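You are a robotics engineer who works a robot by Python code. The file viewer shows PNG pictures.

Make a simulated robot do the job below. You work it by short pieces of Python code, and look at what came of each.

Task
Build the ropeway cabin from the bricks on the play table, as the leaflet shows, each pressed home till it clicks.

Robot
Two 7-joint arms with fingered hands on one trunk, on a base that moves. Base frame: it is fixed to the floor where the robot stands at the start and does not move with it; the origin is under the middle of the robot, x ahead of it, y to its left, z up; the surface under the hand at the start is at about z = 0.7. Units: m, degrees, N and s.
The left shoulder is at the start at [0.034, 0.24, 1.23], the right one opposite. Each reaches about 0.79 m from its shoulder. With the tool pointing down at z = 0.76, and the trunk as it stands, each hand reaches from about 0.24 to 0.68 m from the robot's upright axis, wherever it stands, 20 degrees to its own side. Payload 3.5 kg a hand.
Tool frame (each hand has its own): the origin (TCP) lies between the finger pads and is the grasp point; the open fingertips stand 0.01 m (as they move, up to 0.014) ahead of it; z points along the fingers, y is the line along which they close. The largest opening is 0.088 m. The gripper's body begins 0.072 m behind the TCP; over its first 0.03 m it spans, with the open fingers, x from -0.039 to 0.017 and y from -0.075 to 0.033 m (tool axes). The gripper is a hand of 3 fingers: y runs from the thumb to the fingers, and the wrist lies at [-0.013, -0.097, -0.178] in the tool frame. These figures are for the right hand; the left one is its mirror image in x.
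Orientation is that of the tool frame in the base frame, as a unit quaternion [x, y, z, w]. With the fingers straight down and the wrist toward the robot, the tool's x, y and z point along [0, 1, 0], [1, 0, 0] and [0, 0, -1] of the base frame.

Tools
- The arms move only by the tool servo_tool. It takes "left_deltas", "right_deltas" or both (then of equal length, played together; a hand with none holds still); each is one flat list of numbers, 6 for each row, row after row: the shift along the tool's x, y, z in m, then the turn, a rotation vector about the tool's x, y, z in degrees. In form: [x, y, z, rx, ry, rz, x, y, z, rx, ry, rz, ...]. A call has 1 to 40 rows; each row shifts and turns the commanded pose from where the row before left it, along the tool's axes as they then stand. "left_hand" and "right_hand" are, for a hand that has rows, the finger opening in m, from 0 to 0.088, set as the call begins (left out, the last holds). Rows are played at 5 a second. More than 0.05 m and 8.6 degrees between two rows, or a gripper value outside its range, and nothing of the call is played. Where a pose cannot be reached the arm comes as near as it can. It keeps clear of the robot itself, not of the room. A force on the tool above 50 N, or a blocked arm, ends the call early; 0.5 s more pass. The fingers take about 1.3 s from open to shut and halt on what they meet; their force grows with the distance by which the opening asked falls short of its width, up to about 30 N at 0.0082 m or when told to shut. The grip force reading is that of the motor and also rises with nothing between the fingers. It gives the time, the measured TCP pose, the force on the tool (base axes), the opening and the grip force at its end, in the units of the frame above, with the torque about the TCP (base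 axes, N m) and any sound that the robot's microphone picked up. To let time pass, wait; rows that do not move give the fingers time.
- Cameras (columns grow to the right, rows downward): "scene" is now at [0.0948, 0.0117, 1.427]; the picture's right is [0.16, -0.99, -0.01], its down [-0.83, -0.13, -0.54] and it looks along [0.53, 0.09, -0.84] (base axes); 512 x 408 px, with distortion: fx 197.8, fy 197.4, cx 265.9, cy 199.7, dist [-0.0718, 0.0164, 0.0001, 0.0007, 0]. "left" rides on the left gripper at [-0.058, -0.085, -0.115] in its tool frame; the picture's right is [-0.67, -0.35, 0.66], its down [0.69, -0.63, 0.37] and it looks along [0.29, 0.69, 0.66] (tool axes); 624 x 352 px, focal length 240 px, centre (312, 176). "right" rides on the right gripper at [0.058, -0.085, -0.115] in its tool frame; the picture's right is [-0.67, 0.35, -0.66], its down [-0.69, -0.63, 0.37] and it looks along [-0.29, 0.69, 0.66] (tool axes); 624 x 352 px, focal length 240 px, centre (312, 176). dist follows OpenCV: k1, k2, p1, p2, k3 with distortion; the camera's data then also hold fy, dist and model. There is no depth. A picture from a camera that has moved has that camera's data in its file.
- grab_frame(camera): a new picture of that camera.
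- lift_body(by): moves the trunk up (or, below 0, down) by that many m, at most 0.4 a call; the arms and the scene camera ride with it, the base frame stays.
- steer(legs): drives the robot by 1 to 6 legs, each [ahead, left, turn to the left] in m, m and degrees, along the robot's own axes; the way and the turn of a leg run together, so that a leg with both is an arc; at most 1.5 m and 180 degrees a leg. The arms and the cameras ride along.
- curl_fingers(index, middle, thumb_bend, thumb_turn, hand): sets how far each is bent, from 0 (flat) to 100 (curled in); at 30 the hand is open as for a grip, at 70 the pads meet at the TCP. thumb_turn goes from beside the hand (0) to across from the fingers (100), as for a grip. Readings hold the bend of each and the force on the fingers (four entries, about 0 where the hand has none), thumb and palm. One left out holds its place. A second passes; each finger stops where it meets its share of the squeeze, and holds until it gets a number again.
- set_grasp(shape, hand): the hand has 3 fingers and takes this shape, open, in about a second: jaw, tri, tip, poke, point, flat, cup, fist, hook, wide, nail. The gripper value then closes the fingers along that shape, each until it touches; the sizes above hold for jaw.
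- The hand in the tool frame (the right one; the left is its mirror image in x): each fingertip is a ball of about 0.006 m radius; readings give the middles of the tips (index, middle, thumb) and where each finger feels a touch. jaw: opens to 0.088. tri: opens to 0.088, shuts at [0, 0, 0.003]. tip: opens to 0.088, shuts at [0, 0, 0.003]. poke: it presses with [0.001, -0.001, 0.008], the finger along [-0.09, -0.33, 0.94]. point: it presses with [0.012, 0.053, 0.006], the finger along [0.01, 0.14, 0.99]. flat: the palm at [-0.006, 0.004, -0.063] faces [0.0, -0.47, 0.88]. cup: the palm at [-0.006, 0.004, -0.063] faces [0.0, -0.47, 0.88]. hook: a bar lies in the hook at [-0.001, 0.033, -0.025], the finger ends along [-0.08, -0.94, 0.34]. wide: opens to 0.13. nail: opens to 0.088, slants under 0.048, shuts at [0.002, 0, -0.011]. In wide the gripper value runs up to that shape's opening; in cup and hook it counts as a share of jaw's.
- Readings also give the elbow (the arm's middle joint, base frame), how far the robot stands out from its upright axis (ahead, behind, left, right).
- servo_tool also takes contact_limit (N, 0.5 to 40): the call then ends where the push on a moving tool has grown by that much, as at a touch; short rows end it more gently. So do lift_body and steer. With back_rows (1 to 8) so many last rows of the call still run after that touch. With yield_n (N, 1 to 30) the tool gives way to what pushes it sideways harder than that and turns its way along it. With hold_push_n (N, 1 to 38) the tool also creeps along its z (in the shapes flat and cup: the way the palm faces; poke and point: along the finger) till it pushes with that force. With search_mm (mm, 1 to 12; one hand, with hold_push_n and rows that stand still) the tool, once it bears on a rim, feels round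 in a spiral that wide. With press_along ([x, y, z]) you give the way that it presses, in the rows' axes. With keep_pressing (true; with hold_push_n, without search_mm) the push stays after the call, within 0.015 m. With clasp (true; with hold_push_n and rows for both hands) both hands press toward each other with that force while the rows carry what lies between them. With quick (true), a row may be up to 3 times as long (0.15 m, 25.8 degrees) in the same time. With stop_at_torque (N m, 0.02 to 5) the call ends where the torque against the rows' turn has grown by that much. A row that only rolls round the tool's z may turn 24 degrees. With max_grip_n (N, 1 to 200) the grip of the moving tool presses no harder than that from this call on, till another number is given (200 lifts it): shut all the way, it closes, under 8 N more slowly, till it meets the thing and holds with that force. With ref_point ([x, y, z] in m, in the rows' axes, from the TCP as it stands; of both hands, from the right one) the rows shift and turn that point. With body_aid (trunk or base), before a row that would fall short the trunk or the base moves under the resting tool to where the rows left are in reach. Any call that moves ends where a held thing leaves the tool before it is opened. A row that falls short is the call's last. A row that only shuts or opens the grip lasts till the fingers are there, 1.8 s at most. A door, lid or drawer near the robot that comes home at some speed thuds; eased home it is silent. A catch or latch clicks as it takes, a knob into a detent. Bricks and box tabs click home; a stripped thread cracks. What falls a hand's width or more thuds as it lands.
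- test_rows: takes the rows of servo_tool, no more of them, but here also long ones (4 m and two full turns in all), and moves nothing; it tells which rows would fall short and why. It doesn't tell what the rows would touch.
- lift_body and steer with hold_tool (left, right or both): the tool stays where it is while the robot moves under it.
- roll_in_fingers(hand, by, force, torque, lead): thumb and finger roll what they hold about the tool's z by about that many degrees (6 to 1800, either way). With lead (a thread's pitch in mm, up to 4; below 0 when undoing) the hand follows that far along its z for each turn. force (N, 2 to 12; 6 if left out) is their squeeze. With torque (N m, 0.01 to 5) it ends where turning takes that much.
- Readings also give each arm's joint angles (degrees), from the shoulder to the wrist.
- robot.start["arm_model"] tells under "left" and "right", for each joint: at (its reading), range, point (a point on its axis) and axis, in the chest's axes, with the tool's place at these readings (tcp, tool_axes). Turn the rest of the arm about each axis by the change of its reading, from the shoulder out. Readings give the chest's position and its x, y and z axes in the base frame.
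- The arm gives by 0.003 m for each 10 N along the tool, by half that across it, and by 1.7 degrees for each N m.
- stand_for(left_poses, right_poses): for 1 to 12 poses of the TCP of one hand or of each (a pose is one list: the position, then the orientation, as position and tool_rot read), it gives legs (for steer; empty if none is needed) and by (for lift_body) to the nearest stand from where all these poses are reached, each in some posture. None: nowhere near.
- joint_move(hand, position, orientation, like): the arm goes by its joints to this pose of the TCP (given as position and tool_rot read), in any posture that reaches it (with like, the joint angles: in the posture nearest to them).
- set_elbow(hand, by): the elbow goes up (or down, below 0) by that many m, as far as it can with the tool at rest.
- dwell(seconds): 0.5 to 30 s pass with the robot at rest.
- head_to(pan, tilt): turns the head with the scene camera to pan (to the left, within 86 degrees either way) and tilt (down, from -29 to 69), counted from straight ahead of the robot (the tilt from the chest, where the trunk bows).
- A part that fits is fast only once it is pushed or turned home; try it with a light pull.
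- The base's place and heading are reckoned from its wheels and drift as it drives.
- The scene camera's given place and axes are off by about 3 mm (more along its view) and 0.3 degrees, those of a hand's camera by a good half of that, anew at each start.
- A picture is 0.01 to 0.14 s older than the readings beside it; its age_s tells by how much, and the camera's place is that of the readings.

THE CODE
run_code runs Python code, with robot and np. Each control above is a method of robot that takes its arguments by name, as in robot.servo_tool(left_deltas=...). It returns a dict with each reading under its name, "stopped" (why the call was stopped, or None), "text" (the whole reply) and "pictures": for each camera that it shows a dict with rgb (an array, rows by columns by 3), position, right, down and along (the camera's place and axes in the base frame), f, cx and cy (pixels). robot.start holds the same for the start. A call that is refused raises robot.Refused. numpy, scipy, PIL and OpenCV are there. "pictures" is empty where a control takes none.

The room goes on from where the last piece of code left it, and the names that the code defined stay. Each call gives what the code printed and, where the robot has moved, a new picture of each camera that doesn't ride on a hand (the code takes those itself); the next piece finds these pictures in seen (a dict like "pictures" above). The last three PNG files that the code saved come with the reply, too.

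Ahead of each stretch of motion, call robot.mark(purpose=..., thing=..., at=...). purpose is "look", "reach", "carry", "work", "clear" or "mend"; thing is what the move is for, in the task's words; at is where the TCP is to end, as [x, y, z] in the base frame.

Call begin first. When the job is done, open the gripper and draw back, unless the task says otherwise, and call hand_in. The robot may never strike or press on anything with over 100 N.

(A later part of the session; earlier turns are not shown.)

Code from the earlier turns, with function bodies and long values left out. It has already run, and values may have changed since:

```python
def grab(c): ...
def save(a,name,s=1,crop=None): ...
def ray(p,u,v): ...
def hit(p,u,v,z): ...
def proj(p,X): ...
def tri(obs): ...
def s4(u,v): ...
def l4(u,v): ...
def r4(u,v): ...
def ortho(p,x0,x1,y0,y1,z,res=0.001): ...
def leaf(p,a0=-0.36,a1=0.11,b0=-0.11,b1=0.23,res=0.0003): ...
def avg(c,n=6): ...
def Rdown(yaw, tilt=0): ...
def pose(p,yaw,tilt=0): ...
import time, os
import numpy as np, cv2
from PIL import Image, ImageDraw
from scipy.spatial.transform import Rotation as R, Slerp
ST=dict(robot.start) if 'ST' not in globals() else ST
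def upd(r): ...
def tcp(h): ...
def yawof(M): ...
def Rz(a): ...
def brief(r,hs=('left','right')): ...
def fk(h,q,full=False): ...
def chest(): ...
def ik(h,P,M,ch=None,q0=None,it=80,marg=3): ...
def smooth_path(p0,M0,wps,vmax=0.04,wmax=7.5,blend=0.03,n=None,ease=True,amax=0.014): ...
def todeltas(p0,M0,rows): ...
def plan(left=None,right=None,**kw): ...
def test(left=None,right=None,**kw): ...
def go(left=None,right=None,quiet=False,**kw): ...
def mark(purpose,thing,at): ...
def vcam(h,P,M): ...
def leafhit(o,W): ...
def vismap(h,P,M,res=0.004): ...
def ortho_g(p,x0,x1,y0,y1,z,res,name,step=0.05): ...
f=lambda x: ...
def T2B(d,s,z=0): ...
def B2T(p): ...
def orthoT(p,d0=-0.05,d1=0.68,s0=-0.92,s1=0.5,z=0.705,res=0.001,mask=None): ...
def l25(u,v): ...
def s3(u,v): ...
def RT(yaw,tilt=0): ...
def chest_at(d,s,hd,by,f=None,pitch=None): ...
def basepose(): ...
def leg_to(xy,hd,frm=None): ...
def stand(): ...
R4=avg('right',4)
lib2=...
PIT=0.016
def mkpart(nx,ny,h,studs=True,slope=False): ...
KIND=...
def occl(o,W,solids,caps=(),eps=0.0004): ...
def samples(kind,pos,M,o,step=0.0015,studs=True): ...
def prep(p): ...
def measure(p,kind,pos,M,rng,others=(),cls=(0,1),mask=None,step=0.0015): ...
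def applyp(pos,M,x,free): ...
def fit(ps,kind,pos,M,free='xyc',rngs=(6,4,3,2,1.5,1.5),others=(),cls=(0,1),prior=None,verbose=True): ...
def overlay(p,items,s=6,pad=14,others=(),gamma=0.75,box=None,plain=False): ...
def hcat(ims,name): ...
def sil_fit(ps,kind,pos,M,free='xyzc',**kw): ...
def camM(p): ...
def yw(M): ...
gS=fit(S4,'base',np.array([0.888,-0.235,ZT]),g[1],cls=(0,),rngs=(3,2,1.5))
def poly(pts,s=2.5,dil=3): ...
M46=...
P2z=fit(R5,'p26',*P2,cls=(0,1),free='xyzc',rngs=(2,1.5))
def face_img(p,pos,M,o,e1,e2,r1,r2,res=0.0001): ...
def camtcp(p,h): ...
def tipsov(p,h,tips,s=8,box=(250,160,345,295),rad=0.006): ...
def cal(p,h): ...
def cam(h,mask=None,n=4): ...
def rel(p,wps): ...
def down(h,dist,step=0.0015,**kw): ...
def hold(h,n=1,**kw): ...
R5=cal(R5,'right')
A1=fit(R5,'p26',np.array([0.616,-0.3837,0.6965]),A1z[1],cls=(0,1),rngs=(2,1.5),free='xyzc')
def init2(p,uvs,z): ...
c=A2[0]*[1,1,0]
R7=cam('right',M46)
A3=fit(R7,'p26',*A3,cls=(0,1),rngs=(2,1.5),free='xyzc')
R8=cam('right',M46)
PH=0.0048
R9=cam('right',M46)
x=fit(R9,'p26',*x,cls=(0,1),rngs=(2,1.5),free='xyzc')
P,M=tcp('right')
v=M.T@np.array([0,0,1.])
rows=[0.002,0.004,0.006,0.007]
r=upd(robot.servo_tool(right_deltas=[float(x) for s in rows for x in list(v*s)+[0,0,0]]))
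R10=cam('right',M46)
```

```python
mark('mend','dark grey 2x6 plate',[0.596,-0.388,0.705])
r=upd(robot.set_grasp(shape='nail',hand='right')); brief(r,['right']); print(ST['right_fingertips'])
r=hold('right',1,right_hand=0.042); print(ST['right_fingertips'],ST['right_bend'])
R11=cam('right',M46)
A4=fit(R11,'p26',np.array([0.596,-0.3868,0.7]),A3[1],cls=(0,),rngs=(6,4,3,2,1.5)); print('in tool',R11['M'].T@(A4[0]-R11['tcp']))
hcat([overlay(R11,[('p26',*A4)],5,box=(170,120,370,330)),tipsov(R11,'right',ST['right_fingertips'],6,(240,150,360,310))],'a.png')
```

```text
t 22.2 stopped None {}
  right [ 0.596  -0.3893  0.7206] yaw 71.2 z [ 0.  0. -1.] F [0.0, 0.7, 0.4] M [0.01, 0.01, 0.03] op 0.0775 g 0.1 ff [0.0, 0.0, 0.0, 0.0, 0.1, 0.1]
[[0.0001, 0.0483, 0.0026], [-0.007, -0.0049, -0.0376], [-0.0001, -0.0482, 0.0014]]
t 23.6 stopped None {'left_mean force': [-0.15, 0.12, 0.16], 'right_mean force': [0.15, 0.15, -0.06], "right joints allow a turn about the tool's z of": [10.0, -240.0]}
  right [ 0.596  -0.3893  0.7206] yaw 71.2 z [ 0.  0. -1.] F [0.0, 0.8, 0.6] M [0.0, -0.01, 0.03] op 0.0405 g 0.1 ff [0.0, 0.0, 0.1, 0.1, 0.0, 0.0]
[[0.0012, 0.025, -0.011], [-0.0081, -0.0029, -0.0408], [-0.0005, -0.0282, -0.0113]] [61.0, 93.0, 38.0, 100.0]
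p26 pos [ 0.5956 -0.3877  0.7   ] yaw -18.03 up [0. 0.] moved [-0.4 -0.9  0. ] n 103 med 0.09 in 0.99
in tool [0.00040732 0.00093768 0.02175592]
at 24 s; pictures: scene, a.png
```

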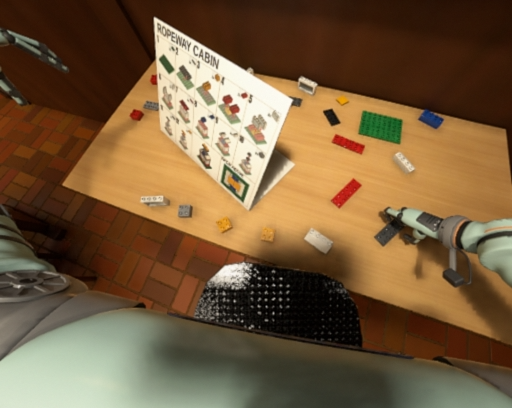

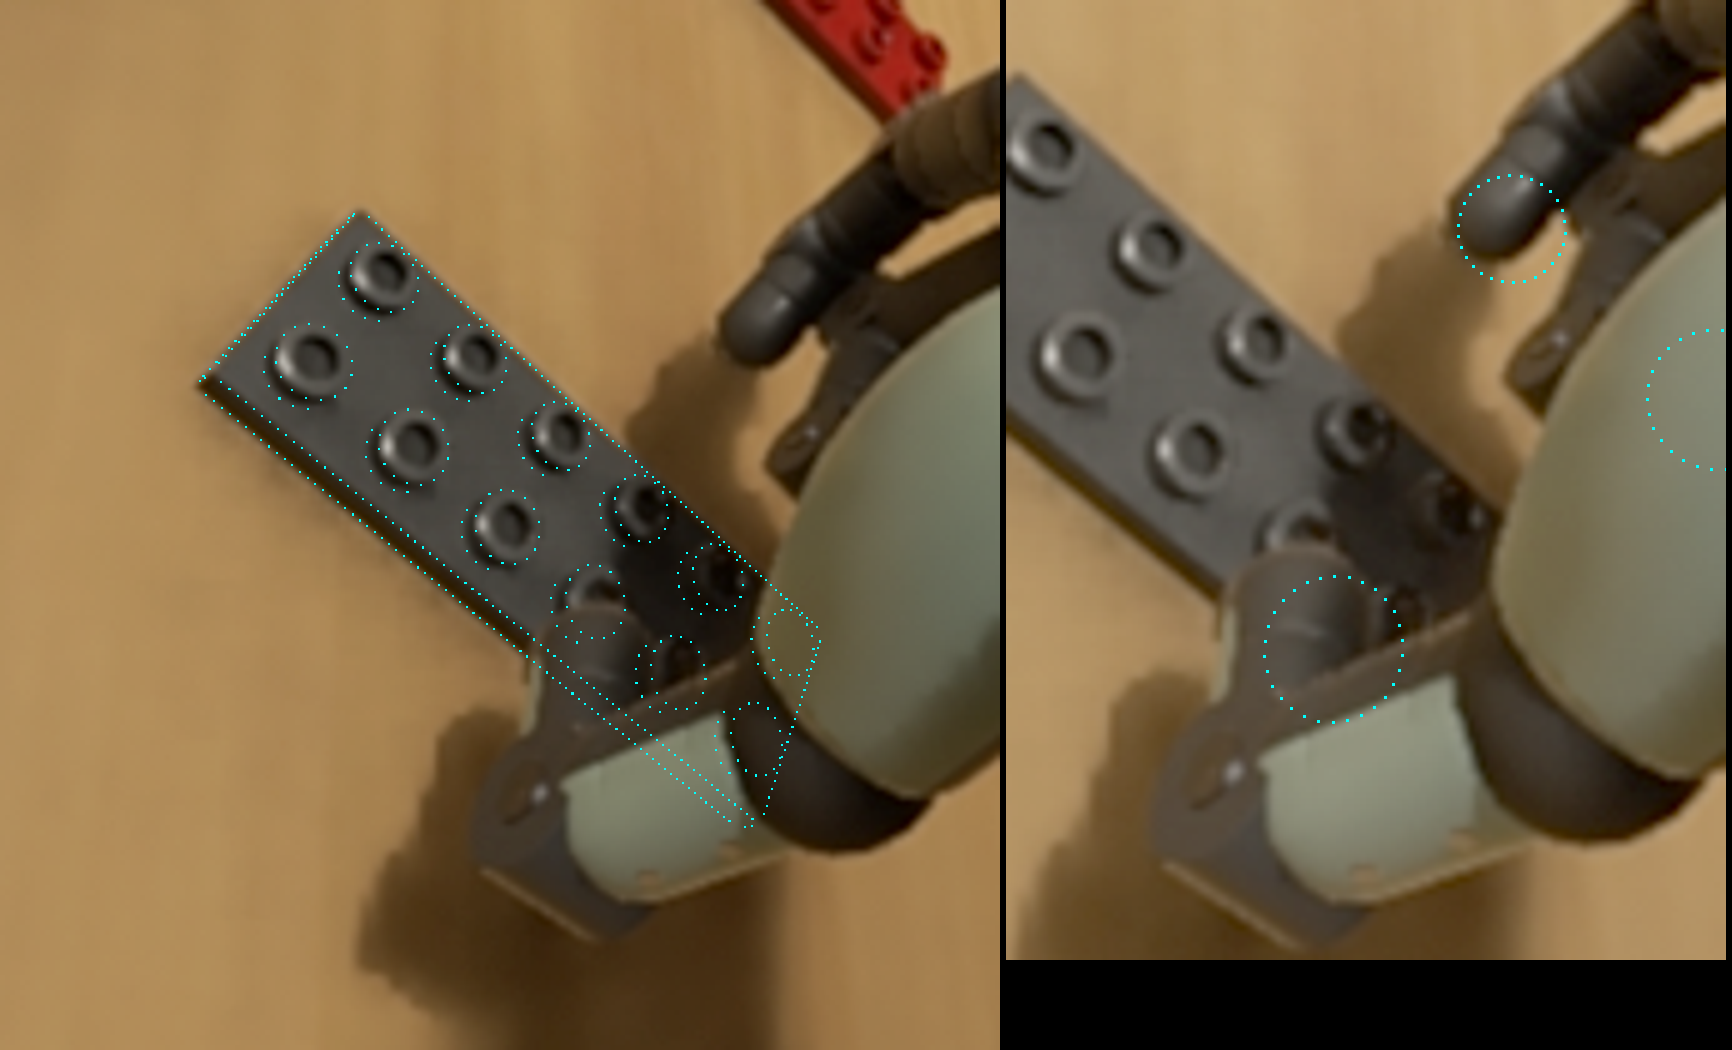

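```python
P,M=R11['tcp'],R11['M']
G=Rdown(yw(A4[1])+90); c=A4[0]*[1,1,0]+G@np.array([-0.0004,0.0012,0])
go(right=rel(R11,[(c+[0,0,0.699],G)]),vmax=0.012,amax=0.007)
r=hold('right',3,hold_push_n=3); print(ST['right_fingertips'])
r=hold('right',2,right_hand=0.0,max_grip_n=6,hold_push_n=3); print(ST['right_fingertips'])
R12=cam('right',M46)
save(R12,'a.png',5,(170,120,390,330))
```

```text
t 24.7 stopped None {"right joints allow a turn about the tool's z of": [30.0, -250.0]}
  right [ 0.5983 -0.3883  0.6972] yaw 71.8 z [ 0.  0. -1.] F [0.8, 0.1, 0.1] M [0.02, -0.02, 0.01] op 0.0419 g 0.1 ff [0.0, 0.0, 0.0, 0.0, 0.1, 0.0]
   err mm [ 1.6 -1.  -0.6] deg [ 0.04 -0.07 -0.15] q [-7.9, 57.2, -0.3, 136.9, 76.7, -68.0, 6.7] n 4
t 25.6 stopped None {'left_mean force': [-0.41, 0.24, -0.12], 'right_mean force': [0.11, -0.3, 0.6], 'right_touch': [[0.0027, 0.0251, -0.0044], None, [-0.0032, -0.023, -0.0043]], "right joints allow a turn about the tool's z of": [30.0, -260.0]}
  right [ 0.5977 -0.3884  0.6955] yaw 71.8 z [ 0.  0. -1.] F [1.9, -0.3, 2.2] M [0.03, -0.03, 0.02] op 0.0419 g 0.2 ff [1.2, 0.0, 0.1, 0.0, 0.5, 0.0]
[[-0.0004, 0.0264, -0.011], [-0.0082, -0.0029, -0.0394], [-0.0001, -0.0266, -0.0109]]
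t 26.5 stopped None {'left_mean force': [-0.22, 0.07, -0.04], 'right_mean force': [0.34, 0.98, 3.0], 'right_touch': [[0.0036, 0.0147, -0.007], None, [0.0015, -0.0166, -0.0103]], "right joints allow a turn about the tool's z of": [30.0, -260.0]}
  right [ 0.5978 -0.3883  0.6955] yaw 71.7 z [ 0.  0. -1.] F [0.7, -0.1, 3.1] M [0.01, 0.02, -0.02] op 0.0281 g 5.4 ff [4.3, 0.1, 0.0, 0.1, 1.7, 0.0]
[[0.0006, 0.0188, -0.0094], [-0.0082, -0.0029, -0.0394], [0.0007, -0.0215, -0.011]]
at 26 s; pictures: scene, a.png
```

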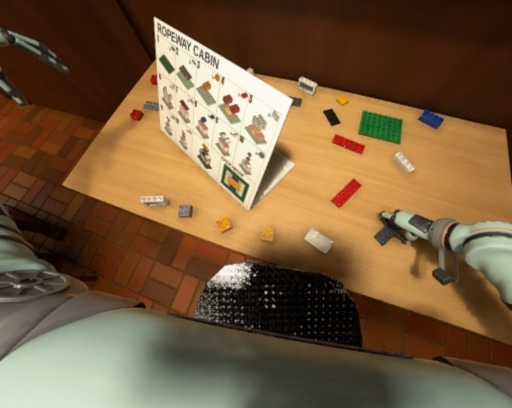

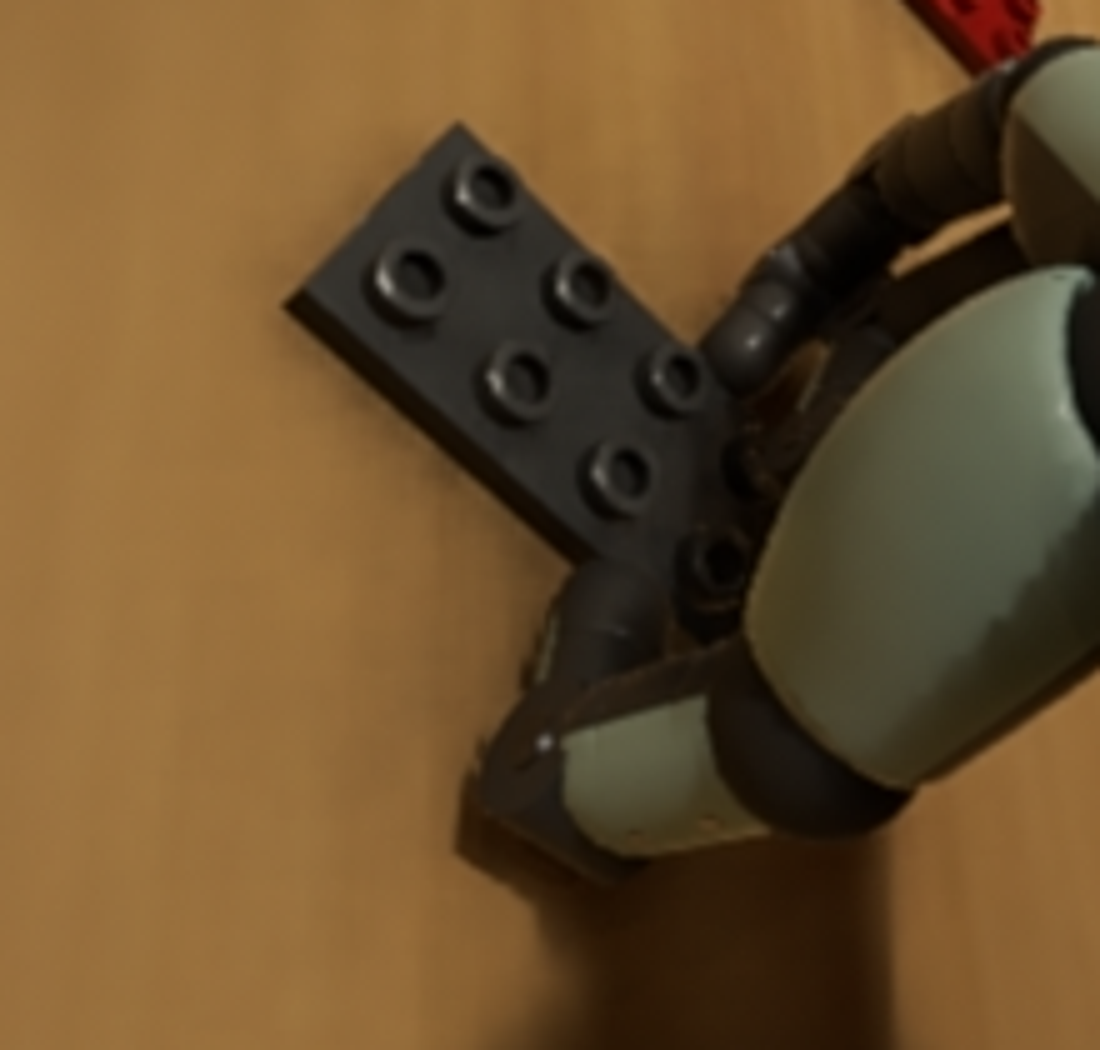

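```python
mark('carry','dark grey 2x6 plate',[0.597,-0.389,0.72])
P,M=tcp('right'); v=M.T@np.array([0,0,1.])
rows=[0.004,0.008,0.008,0.006]
r=upd(robot.servo_tool(right_deltas=[float(x) for s in rows for x in list(v*s)+[0,0,0]])); brief(r,['right']); print(ST['right_fingertips'])
R13=cam('right',M46)
save(R13,'a.png',5,(170,120,390,330))
```

```text
t 27.7 stopped None {'right_touch': [[0.0002, 0.0145, -0.0061], None, [-0.001, -0.0164, -0.005]], "right joints allow a turn about the tool's z of": [10.0, -240.0]}
  right [ 0.5993 -0.3869  0.7214] yaw 71.8 z [ 0.  0. -1.] F [-0.3, -0.9, -0.7] M [-0.02, 0.01, 0.0] op 0.0255 g 5.7 ff [6.5, 0.0, 0.0, 0.0, 6.7, 0.0]
[[0.0022, 0.0184, -0.0104], [-0.0085, -0.0032, -0.0475], [0.0021, -0.0207, -0.0104]]
at 28 s; pictures: scene, a.png
```

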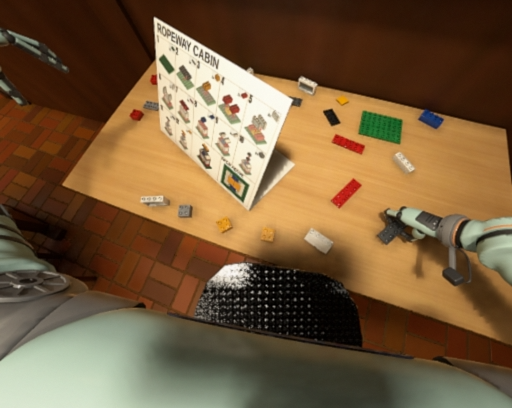

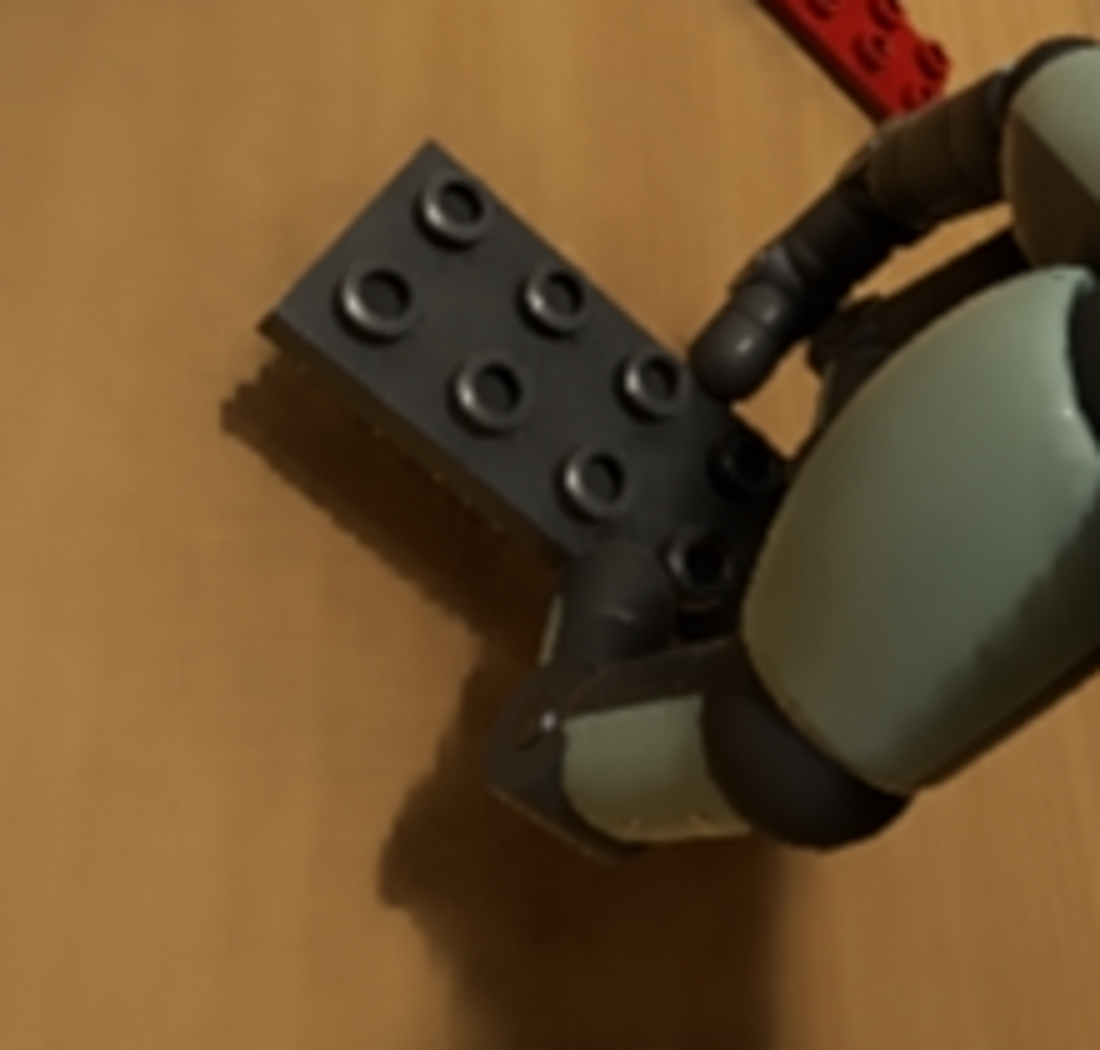

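```python
def pz(pts,x0,y0,s): return [((x0+u/s)*2.5,(y0+v/s)*2.5) for u,v in pts]
MN=poly([(1560,340),(1275,440),(1095,340),(960,315)]+pz([(1000,85),(900,120),(850,180),(760,260),(690,350),(690,390),(725,408),(770,385),(805,350),(815,400),(780,470),(742,600),(745,630),(680,640),(675,570),(630,535),(575,545),(548,600),(535,665),(480,745),(485,795),(610,870),(745,845),(830,855),(915,800),(1100,680)],170,120,5)+[(1000,610),(1060,700),(1150,800),(1160,880),(1560,880)],dil=3)
R13['mask']=MN
def inhand(p,pose): return p['M'].T@(pose[0]-p['tcp']), p['M'].T@pose[1]
def outhand(p,ih): return p['tcp']+p['M']@ih[0], p['M']@ih[1]
FLAT=np.diag([1.,-1,-1])
def ihs(ih): return 'inhand %s rot %s'%((ih[0]*1000).round(1),R.from_matrix(ih[1]@min([FLAT@Rz(a) for a in (0,90,180,270)],key=lambda m:R.from_matrix(ih[1]@m.T).magnitude()).T).as_rotvec(degrees=True).round(1))
x=outhand(R13,(np.array([0.002,-0.001,-0.004]),FLAT))
x=fit(R13,'p26',*x,cls=(0,),rngs=(6,4,3,2),free='xyc'); print(ihs(inhand(R13,x)))
x=fit(R13,'p26',*x,cls=(0,1),rngs=(3,2,1.5,1.5),free='xyzabc',prior=dict(z=1.5,a=3,b=3)); IH=inhand(R13,x); print(ihs(IH))
save(overlay(R13,[('p26',*x)],5,pad=20),'a.png')
BP=fit(cal(R4,'right'),'base',np.array([0.889,-0.236,0.7]),Rz(105.9),cls=(0,),rngs=(3,2,1.5))
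def slot(u,v,z,yaw=0,bp=None):
    """u: studs along the long side (to the left), v: studs away from the table's front, z above the table"""
    pos,M=bp if bp is not None else BP
    return pos+M@np.array([u*PIT,-v*PIT,z]), M@Rz(yaw)
def toolfor(tgt,ih,up=0.0,near=None):
    best=None
    for a in (0,180):
        M=tgt[1]@Rz(a)@ih[1].T; P=tgt[0]+[0,0,up]-M@ih[0]
        sc=R.from_matrix(M@near.T).magnitude()
        if best is None or sc<best[0]: best=(sc,P,M)
    return best[1],best[2]
tg=slot(0,1,PH); Pg,Mg=toolfor(tg,IH,0.016,Rdown(16)); print(B2T(tg[0]),Pg,yawof(Mg),Mg[:,2])
P,M=tcp('right')
wps=[(P+[0.02,0.01,0.04],M),(Pg+[-0.02,-0.01,0.04],Mg),(Pg,Mg)]
test(right=wps,vmax=0.035)
```

```text
p26 pos [ 0.5965 -0.3859  0.7257] yaw 163.89 up [-0.  0.] moved [1.2 1.8 0. ] n 79 med 0.04 in 0.89
inhand [ 1.4  1.  -4. ] rot [-0.  -0.  -2.1]
p26 pos [ 0.5963 -0.3871  0.7255] yaw 162.11 up [-0.015  0.151] moved [-0.2 -1.2 -0.2] n 164 med 0.07 in 0.82
inhand [ 1.3 -0.2 -3.8] rot [ 8.  -3.5 -0.1]
base pos [ 0.8887 -0.2366  0.7   ] yaw 105.67 up [0. 0.] moved [-0.3 -0.6  0. ] n 201 med 0.24 in 0.96
[ 0.51526621 -0.46344378  0.7048    ] [ 0.90506613 -0.23307043  0.71695833] 15.335868044959497 [ 0.11679828  0.09639842 -0.98846624]
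13 rows: every row is in reach
right fingertips at the last pose, as now bent (base frame): [[0.918, -0.227, 0.729], [0.896, -0.246, 0.763], [0.881, -0.237, 0.724]]
at 28 s; pictures: scene, a.png
```

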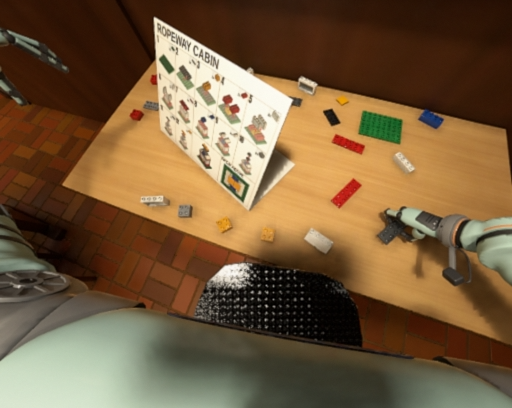

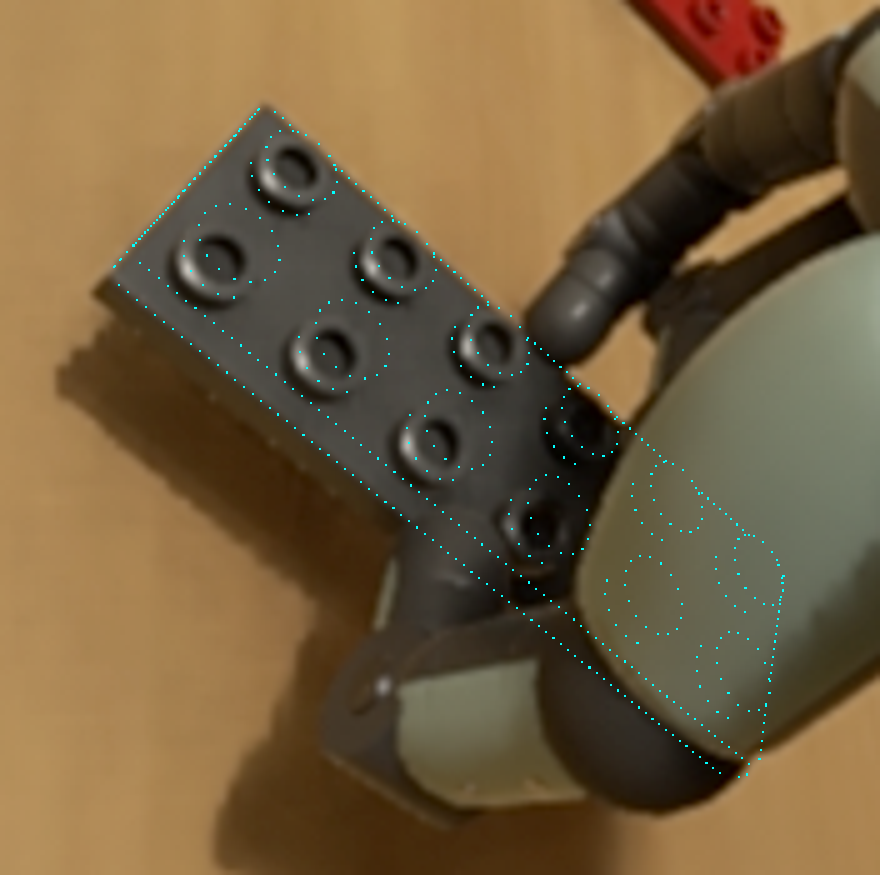

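```python
Ax=fit(R5,'p26',np.array([0.616,-0.3840,0.6997]),A1[1],cls=(0,1),rngs=(2,1.5,1),free='xyzc')
rowsim=[]
for sh in [0.0,0.002,0.0034,0.0045]:
    ims=[]
    for p,ps in ((R5,Ax),):
        im=face_img(p,*ps,[0,0,PH+sh],[1,0,0],[0,1,0],(-0.05,0.05),(-0.018,0.018),0.0001)
        im=Image.fromarray((np.clip((im/255.)**0.7*1.3,0,1)*255).astype(np.uint8)); d=ImageDraw.Draw(im)
        for s in KIND['p26']['S']:
            u,v=(s[0]+0.05)/1e-4,(0.018-s[1])/1e-4
            d.line([u-6,v,u+6,v],fill=(0,255,255));d.line([u,v-6,u,v+6],fill=(0,255,255))
            for an in np.arange(12)*np.pi/6:
                for rr in (48,): d.rectangle([u+rr*np.cos(an)-1,v+rr*np.sin(an)-1,u+rr*np.cos(an)+1,v+rr*np.sin(an)+1],fill=(255,0,255))
        ims.append(np.array(im))
    rowsim.append(np.hstack(ims))
save(np.vstack(rowsim),'a.png')
```

```text
p26 pos [ 0.6161 -0.3842  0.6995] yaw -19.52 up [0. 0.] moved [ 0.1 -0.2 -0.2] n 221 med 0.13 in 1.00
at 28 s; pictures: a.png
```

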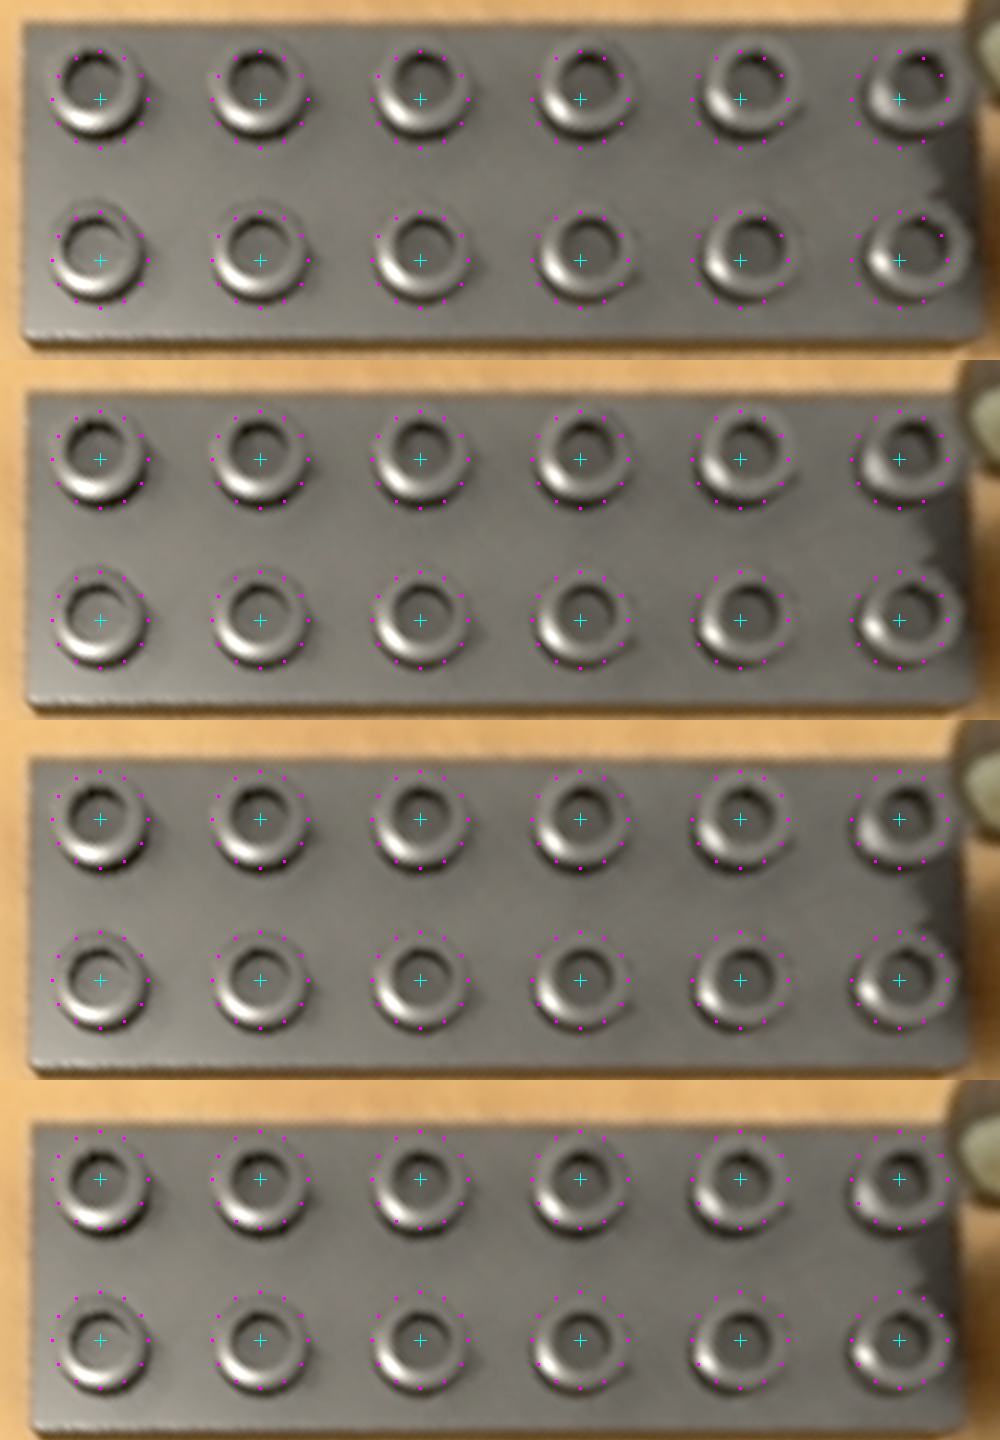

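```python
lib3=r'''
SR=0.0047; SRI=0.0030; SH=0.0042
def samples(kind,pos,M,o,step=0.0015,studs=True):
    k=KIND[kind]; ol=M.T@(o-pos); vis=k['N']@ol>k['D']; P=[];T=[];C=[]
    for (i,j),fs in k['E'].items():
        if not vis[fs].any(): continue
        a,b=k['V'][i],k['V'][j]; l=np.linalg.norm(b-a); n=max(1,int((l-0.002)/step))
        t=((0.001+(np.arange(n)+0.5)/n*(l-0.002))/l)[:,None]
        P+=list(a+t*(b-a));T+=[(b-a)/l]*n;C+=[0 if not vis[fs].all() else 1]*n
    if studs and len(k['S']):
        an=np.arange(12)*np.pi/6; r=np.c_[np.cos(an),np.sin(an),0*an]; tt=np.c_[-r[:,1],r[:,0],0*an]
        for s in k['S']:
            cs=r[:,:2]@(ol[:2]-s)/np.linalg.norm(ol[:2]-s)
            P+=list(np.r_[s,k['h']+SH]+SRI*r);T+=list(tt);C+=[4]*12
            m=cs>0.3; P+=list(np.r_[s,k['h']]+SR*r[m]);T+=list(tt[m]);C+=[3]*m.sum()
            m=cs<-0.3; P+=list(np.r_[s,k['h']+SH-0.0004]+(SR-0.0002)*r[m]);T+=list(tt[m]);C+=[2]*m.sum()
    return np.array(P),np.array(T),np.array(C)
_measure=measure if '_measure' not in globals() else _measure
def measure(p,kind,pos,M,rng,others=(),cls=(0,1),mask=None,step=0.0015):
    return _measure(p,kind,pos,M,rng,others,tuple(cls)+((9,) if False else ()),mask,step)
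def gradimg(p):
    if '_g' not in p or p.get('_gid')!=id(p['rgb']):
        f=prep(p); gx=[cv2.Sobel(c,cv2.CV_32F,1,0,ksize=3)/8 for c in f]; gy=[cv2.Sobel(c,cv2.CV_32F,0,1,ksize=3)/8 for c in f]
        p['_g']=np.dstack([sum(a*a for a in gx),sum(a*b for a,b in zip(gx,gy)),sum(b*b for b in gy)]); p['_gid']=id(p['rgb'])
    return p['_g']
def coarse(p,kind,pos,M,rxy=0.006,sxy=0.001,ryaw=4,syaw=2,others=(),cls=(0,1,4),cap=10,verbose=True):
    o=np.array(p['position']); P,T,C=samples(kind,pos,M,o,0.002); m=np.isin(C,cls); P,T=P[m],T[m]
    ok=~occl(o,P@M.T+pos,[(kind,pos,M)]+list(others)); P,T=P[ok],T[ok]; g=gradimg(p); H,W=g.shape[:2]; mask=p.get('mask')
    gr=np.arange(-rxy,rxy+1e-9,sxy); D=np.array([(a,b,0) for a in gr for b in gr]); best=[]
    for a in np.arange(-ryaw,ryaw+1e-9,syaw):
        N=Rz(a)@M; Wp=P@N.T+pos; t=proj(p,Wp+1e-4*T@N.T)-proj(p,Wp); t/=np.linalg.norm(t,axis=1)[:,None]+1e-12; nx,ny=-t[:,1],t[:,0]
        uv=proj(p,(Wp[None]+D[:,None]).reshape(-1,3)).reshape(len(D),-1,2).astype(np.float32)
        s=cv2.remap(g,uv[...,0],uv[...,1],cv2.INTER_LINEAR)
        gn=np.sqrt(np.maximum(s[...,0]*nx*nx+2*s[...,1]*nx*ny+s[...,2]*ny*ny,0)); gt=np.sqrt(np.maximum(s[...,0]*ny*ny-2*s[...,1]*nx*ny+s[...,2]*nx*nx,0))
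        v=np.tanh(gn/cap)-0.7*np.tanh(gt/cap)
        if mask is not None: v=np.where(cv2.remap(mask,uv[...,0],uv[...,1],cv2.INTER_NEAREST)>0,0.1,v)
        sc=v.mean(1); j=sc.argmax(); best.append((sc[j],a,j))
    sc,a,j=max(best)
    if verbose: print('coarse',kind,'score %.2f'%sc,'shift',(D[j,:2]*1000).round(1),'yaw',a)
    return pos+D[j],Rz(a)@M
def locate(p,kind,pos,M,free='xyc',others=(),prior=None,cls=(0,1,4),**kw):
    x=coarse(p,kind,np.array(pos,float),M,others=others,cls=cls,**kw)
    return fit(p,kind,*x,free=free,rngs=(2,1.5,1.2,1.2),others=others,cls=cls,prior=prior)
'''
open('lib3.py','w').write(lib3)
exec(lib2.replace("studs=(2 in cls or 3 in cls)","studs=(2 in cls or 3 in cls or 4 in cls)").split("KIND=dict")[1].split("\n",1)[1])
_measure=measure
exec(lib3)
R4c=cal(R4,'right')
for sh in [0.0034,0.0039,0.0044,0.005]:
    SH=sh; print('SH',sh)
    for p,k,ps in ((R5,'p26',Ax),(R5,'p26',(np.array([0.6249,-0.2446,0.6986]),P2z[1])),(R4c,'base',BP)):
        a=fit(p,k,*ps,cls=(0,1),free='xyzc',rngs=(1.5,1.2),verbose=False); b=fit(p,k,*a,cls=(4,),free='xyc',rngs=(1.5,1.2,1.2))
SH=0.0042
```

```text
SH 0.0034
p26 pos [ 0.6163 -0.3839  0.6995] yaw -19.49 up [0. 0.] moved [0.2 0.2 0. ] n 144 med 0.24 in 0.90
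p26 pos [ 0.6244 -0.2459  0.6986] yaw -13.30 up [0. 0.] moved [-0.4 -1.3  0. ] n 144 med 0.34 in 0.88
base pos [ 0.8895 -0.2358  0.6985] yaw 105.49 up [0. 0.] moved [0.  0.5 0. ] n 271 med 0.35 in 0.80
SH 0.0039
p26 pos [ 0.6162 -0.3841  0.6995] yaw -19.49 up [0. 0.] moved [0.1 0.1 0. ] n 144 med 0.20 in 0.95
p26 pos [ 0.6257 -0.2431  0.6986] yaw -13.26 up [0. 0.] moved [0.8 1.5 0. ] n 144 med 0.34 in 0.70
base pos [ 0.8897 -0.2363  0.6985] yaw 106.30 up [0. 0.] moved [ 0.3 -0.   0. ] n 274 med 0.41 in 0.77
SH 0.0044
p26 pos [ 0.6161 -0.3843  0.6995] yaw -19.50 up [0. 0.] moved [-0.  -0.1  0. ] n 144 med 0.14 in 0.99
p26 pos [ 0.6254 -0.2433  0.6986] yaw -12.86 up [0. 0.] moved [0.5 1.3 0. ] n 144 med 0.37 in 0.81
base pos [ 0.8895 -0.236   0.6985] yaw 106.04 up [0. 0.] moved [0.  0.2 0. ] n 274 med 0.36 in 0.74
SH 0.005
p26 pos [ 0.616  -0.3844  0.6995] yaw -19.53 up [0. 0.] moved [-0.1 -0.2  0. ] n 144 med 0.14 in 1.00
p26 pos [ 0.6251 -0.244   0.6986] yaw -12.84 up [0. 0.] moved [0.3 0.6 0. ] n 144 med 0.41 in 0.78
base pos [ 0.8894 -0.2363  0.6985] yaw 106.00 up [0. 0.] moved [-0.1 -0.   0. ] n 272 med 0.38 in 0.79
at 28 s; pictures: none, as the robot has not moved
```

```python
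SH=0.0045
x=outhand(R13,(np.array([0.002,-0.001,-0.004]),FLAT))
x=locate(R13,'p26',*x,free='xyzabc',prior=dict(z=1.5,a=3,b=3),rxy=0.004,sxy=0.0005,ryaw=4,syaw=1); IH=inhand(R13,x); print(ihs(IH))
x=fit(R13,'p26',*x,free='xyzabc',prior=dict(z=1.5,a=3,b=3),rngs=(1.5,1.2,1.2),cls=(0,1,4)); IH=inhand(R13,x); print(ihs(IH))
save(overlay(R13,[('p26',*x)],5,pad=20),'a.png')
```

```text
coarse p26 score 0.40 shift [-1. -1.] yaw 2.0
p26 pos [ 0.597  -0.3858  0.7218] yaw 161.92 up [-0.081 -0.02 ] moved [ 2.6  2.8 -3.9] n 245 med 0.18 in 0.96
inhand [ 1.   1.3 -0.1] rot [-2.6 -4.  -0.2]
p26 pos [ 0.5971 -0.3857  0.7216] yaw 161.83 up [-0.084 -0.023] moved [ 0.1  0.1 -0.2] n 244 med 0.09 in 0.96
inhand [1.  1.4 0.1] rot [-2.8 -4.2 -0.2]
at 28 s; pictures: a.png
```

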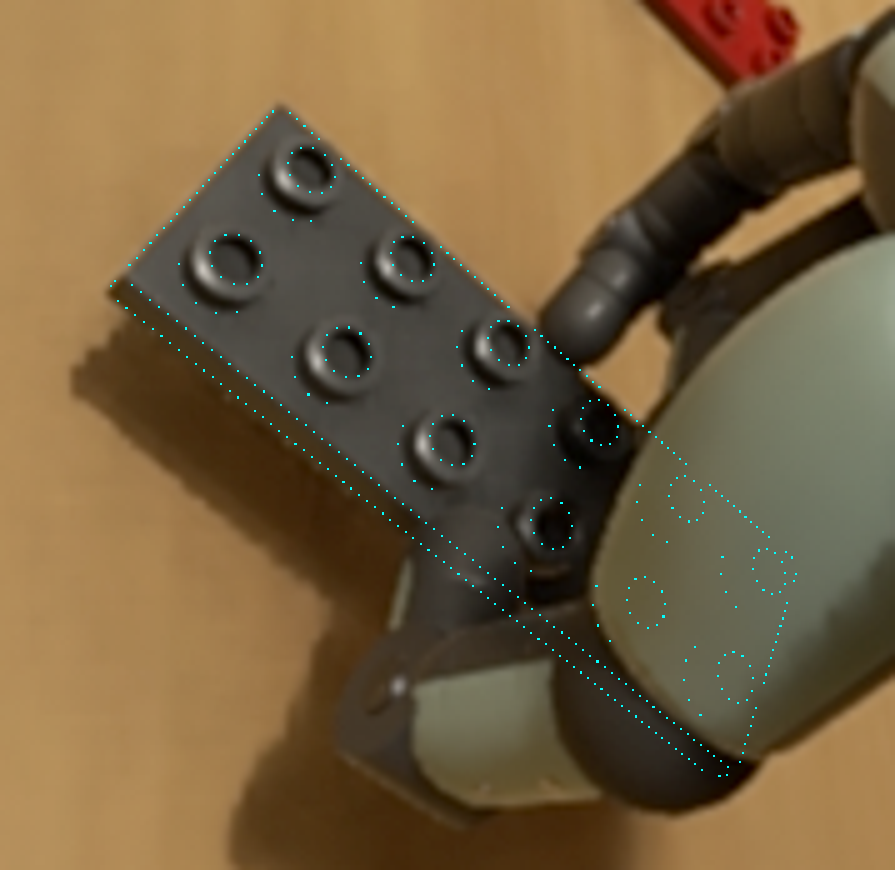

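```python
R12['mask']=MN; R11['mask']=MN
for nm,p,z0 in (('R12',R12,-0.0045),('R11',R11,0.021),('R9',R9,0.011),('R8',R8,0.0105),('R7',R7,0.022)):
    x=outhand(p,(np.array([0.001,-0.000,z0]),FLAT))
    x=locate(p,'p26',*x,free='xyzc',rxy=0.004,sxy=0.0005,ryaw=3,syaw=1,verbose=False); print(nm,ihs(inhand(p,x)),'tcp',p['tcp'].round(4),p['st']['right_position'])
    x=fit(p,'p26',*x,free='xyzabc',rngs=(1.5,1.2,1.2,1.2),cls=(0,1,4),verbose=False); print('   6dof',ihs(inhand(p,x)),x[1][:2,2].round(3))
```

```text
p26 pos [ 0.5965 -0.3882  0.701 ] yaw 161.60 up [0. 0.] moved [ 0.2  0.4 -1. ] n 198 med 0.25 in 0.92
R12 inhand [ 0.9  0.4 -3.5] rot [-0.   0.   0.2] tcp [ 0.5973 -0.3889  0.6974] [0.5978, -0.3883, 0.6955]
   6dof inhand [ 0.8  0.5 -3.5] rot [-0.3 -0.6  0.5] [-0.011 -0.002]
p26 pos [ 0.5955 -0.3876  0.6998] yaw 161.93 up [-0.001 -0.001] moved [-0.3 -0.1 -0.9] n 252 med 0.17 in 0.93
R11 inhand [ 0.6  1.1 21.9] rot [-0.   0.  -0.7] tcp [ 0.5957 -0.3888  0.7218] [0.596, -0.3893, 0.7206]
   6dof inhand [ 0.5  0.8 21.5] rot [-0.  -0.8 -0.2] [-0.015  0.004]
p26 pos [ 0.5961 -0.3864  0.7001] yaw 161.71 up [-0.001 -0.003] moved [ 0.2  0.5 -1.1] n 242 med 0.22 in 0.95
R9 inhand [ 0.9  1.7 12.1] rot [-0.   0.  -0.4] tcp [ 0.5963 -0.3883  0.7121] [0.5968, -0.3897, 0.7111]
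   6dof inhand [ 0.8  1.6 11.9] rot [-0.2 -0.9  0. ] [-0.016 -0.002]
p26 pos [ 0.5951 -0.3889  0.6996] yaw 161.43 up [0.001 0.001] moved [-0.1 -0.2 -0.4] n 238 med 0.21 in 0.95
R8 inhand [ 0.4 -0.5 10.9] rot [ 0.  -0.  -0.1] tcp [ 0.5957 -0.3885  0.7106] [0.596, -0.3894, 0.71]
   6dof inhand [ 0.3 -0.5 10.9] rot [-0.3 -0.6  0.2] [-0.011  0.   ]
p26 pos [ 0.5946 -0.3898  0.7007] yaw 161.42 up [-0.003 -0.002] moved [-0.1 -0.5 -0.2] n 259 med 0.15 in 0.96
R7 inhand [ 1.9 -0.8 22.2] rot [-0.   0.  -0.1] tcp [ 0.5967 -0.3896  0.7229] [0.5968, -0.389, 0.7214]
   6dof inhand [ 1.9 -0.9 22.1] rot [-0.  -0.6  0.3] [-0.013  0.001]
at 28 s; pictures: none, as the robot has not moved
```

```python
IH=(IH[0],R.from_rotvec([0,0.7,0],degrees=True).as_matrix()@IH[1])
tg=slot(0,1,PH); Pg,Mg=toolfor(tg,IH,0.014,Rdown(16)); print(Pg,yawof(Mg))
P,M=tcp('right')
mark('carry','dark grey 2x6 plate',Pg-[0,0,0.014])
wps=[(P+[0.02,0.02,0.014],M),(Pg+[-0.03,-0.005,0.016],Mg),(Pg,Mg)]
go(right=wps,vmax=0.028,amax=0.007,blend=0.02)
print(ST['right_fingertips'])
R14=cam('right',MN)
x=locate(R14,'p26',*outhand(R14,IH),free='xyzabc',prior=dict(z=1.5,a=3,b=3),rxy=0.003,sxy=0.0005,ryaw=2,syaw=1); IH2=inhand(R14,x); print(ihs(IH2))
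b=locate(R14,'base',*BP,others=[('p26',*x)],rxy=0.005,ryaw=1,syaw=1,free='xyzc')
save(overlay(R14,[('p26',*x),('base',*b)],5,pad=10),'a.png')
```

```text
[ 0.90299339 -0.23360224  0.71886183] 15.609723117870955
t 31.6 stopped None {'right_touch': [[0.0008, 0.0149, -0.0056], None, [-0.002, -0.0164, -0.0049]], "right joints allow a turn about the tool's z of": [80.0, -80.0]}
  right [ 0.9008 -0.233   0.7172] yaw 15.9 z [-0.065  0.044 -0.997] F [0.9, -0.2, -0.4] M [-0.04, 0.01, 0.01] op 0.0246 g 6.0 ff [8.0, 0.0, 0.1, 0.1, 6.0, 0.1]
   err mm [-2.2  0.6 -1.7] deg [-0.07  0.07  0.26] q [56.1, 36.5, -21.6, 75.6, 53.7, -85.3, 61.2] n 17
[[0.0022, 0.0184, -0.0104], [-0.0082, -0.0016, -0.048], [0.001, -0.0202, -0.0109]]
coarse p26 score 0.26 shift [-3. -1.] yaw 2.0
p26 pos [ 0.8992 -0.2323  0.719 ] yaw 107.47 up [-0.025  0.057] moved [ 0.2 -0.5  0.4] n 247 med 0.09 in 0.94
inhand [ 0.4 -1.7 -0.2] rot [-3.1 -7.1 -1.5]
coarse base score 0.29 shift [5. 1.] yaw -1.0
base pos [ 0.8943 -0.2356  0.7   ] yaw 105.13 up [0. 0.] moved [ 0.6 -0.1 -0. ] n 539 med 0.06 in 0.91
at 32 s; pictures: scene, a.png
```

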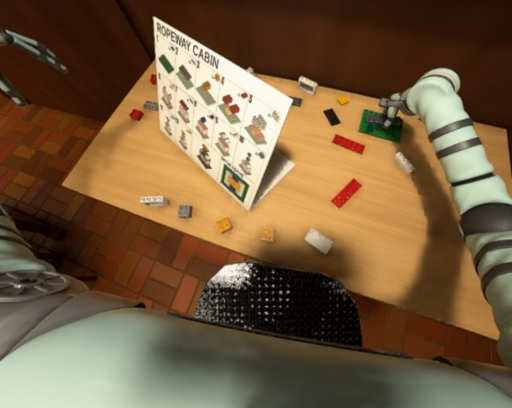

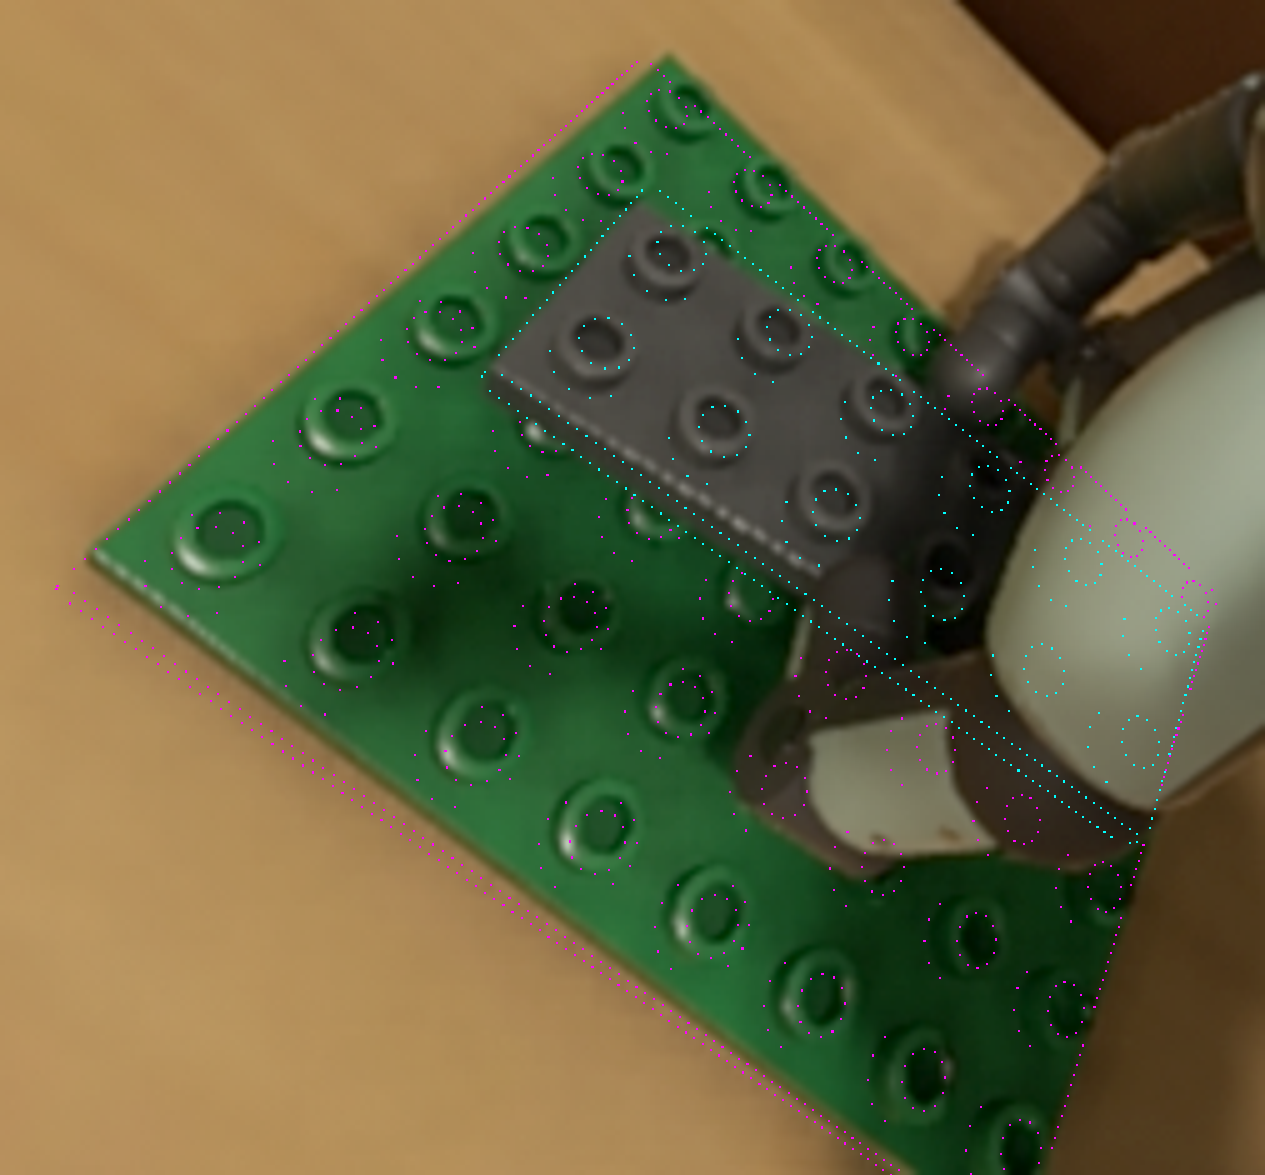

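```python
def score(p,kind,pos,M,others=(),cls=(0,1,4),cap=10):
    o=np.array(p['position']); P,T,C=samples(kind,pos,M,o,0.0015); m=np.isin(C,cls); P,T=P[m],T[m]
    W=P@M.T+pos; ok=~occl(o,W,[(kind,pos,M)]+list(others)); W,T=W[ok],T[ok]; g=gradimg(p)
    uv=proj(p,W); t=proj(p,W+1e-4*T@M.T)-uv; t/=np.linalg.norm(t,axis=1)[:,None]+1e-12; nx,ny=-t[:,1],t[:,0]; uv=uv.astype(np.float32)[None]
    s=cv2.remap(g,uv[...,0],uv[...,1],cv2.INTER_LINEAR)[0]
    gn=np.sqrt(np.maximum(s[...,0]*nx*nx+2*s[...,1]*nx*ny+s[...,2]*ny*ny,0)); gt=np.sqrt(np.maximum(s[...,0]*ny*ny-2*s[...,1]*nx*ny+s[...,2]*nx*nx,0))
    v=np.tanh(gn/cap)-0.7*np.tanh(gt/cap)
    if p.get('mask') is not None: v=v[cv2.remap(p['mask'],uv[...,0],uv[...,1],cv2.INTER_NEAREST)[0]==0]
    return float(v.mean()) if len(v) else 0.
def multi(p,kind,pos,M,sig,free='xyzabc',n=30,others=(),prior=None,cls=(0,1,4),seed=0,rngs=(4,3,2,1.5,1.2)):
    rg=np.random.default_rng(seed); out=[]
    for i in range(n):
        x=applyp(np.array(pos,float),M,(rg.normal(size=len(sig))*list(sig.values()))*(i>0),''.join(sig))
        x=fit(p,kind,*x,free=free,rngs=rngs,others=others,cls=cls,prior=prior,verbose=False)
        out.append((score(p,kind,*x,others=others,cls=cls),x))
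    out.sort(key=lambda t:-t[0]); print(kind,'scores',[round(o[0],3) for o in out[:6]])
    return fit(p,kind,*out[0][1],free=free,rngs=(1.5,1.2,1.2),others=others,cls=cls,prior=prior)
t0=time.time()
b=locate(R14,'base',*BP,others=[('p26',*x)],rxy=0.014,ryaw=2,syaw=1,free='xyzc'); print(score(R14,'base',*b,others=[('p26',*x)]))
x=multi(R14,'p26',*outhand(R14,IH),dict(x=1,y=1,z=1,a=5,b=3,c=1),prior=dict(z=2)); IH2=inhand(R14,x); print(ihs(IH2),time.time()-t0)
S7=avg('scene',2)
hcat([overlay(R14,[('p26',*x),('base',*b)],4.5,pad=10),overlay(S7,[('base',*gS)],6,pad=20)],'a.png')
```

```text
coarse base score 0.52 shift [8. 1.] yaw -2.0
base pos [ 0.896  -0.236   0.7002] yaw 103.58 up [0. 0.] moved [-0.6 -0.4  0.2] n 525 med 0.20 in 0.91
0.6695772283645924
p26 scores [0.666, 0.665, 0.665, 0.665, 0.665, 0.533]
p26 pos [ 0.9009 -0.2317  0.7189] yaw 107.75 up [0.   0.19] moved [ 0.1  0.  -0.1] n 210 med 0.27 in 0.86
inhand [ 0.4  0.1 -0.2] rot [  0.5 -14.1  -1.2] 7.158891439437866
0.7982377195669934
at 32 s; pictures: a.png
```

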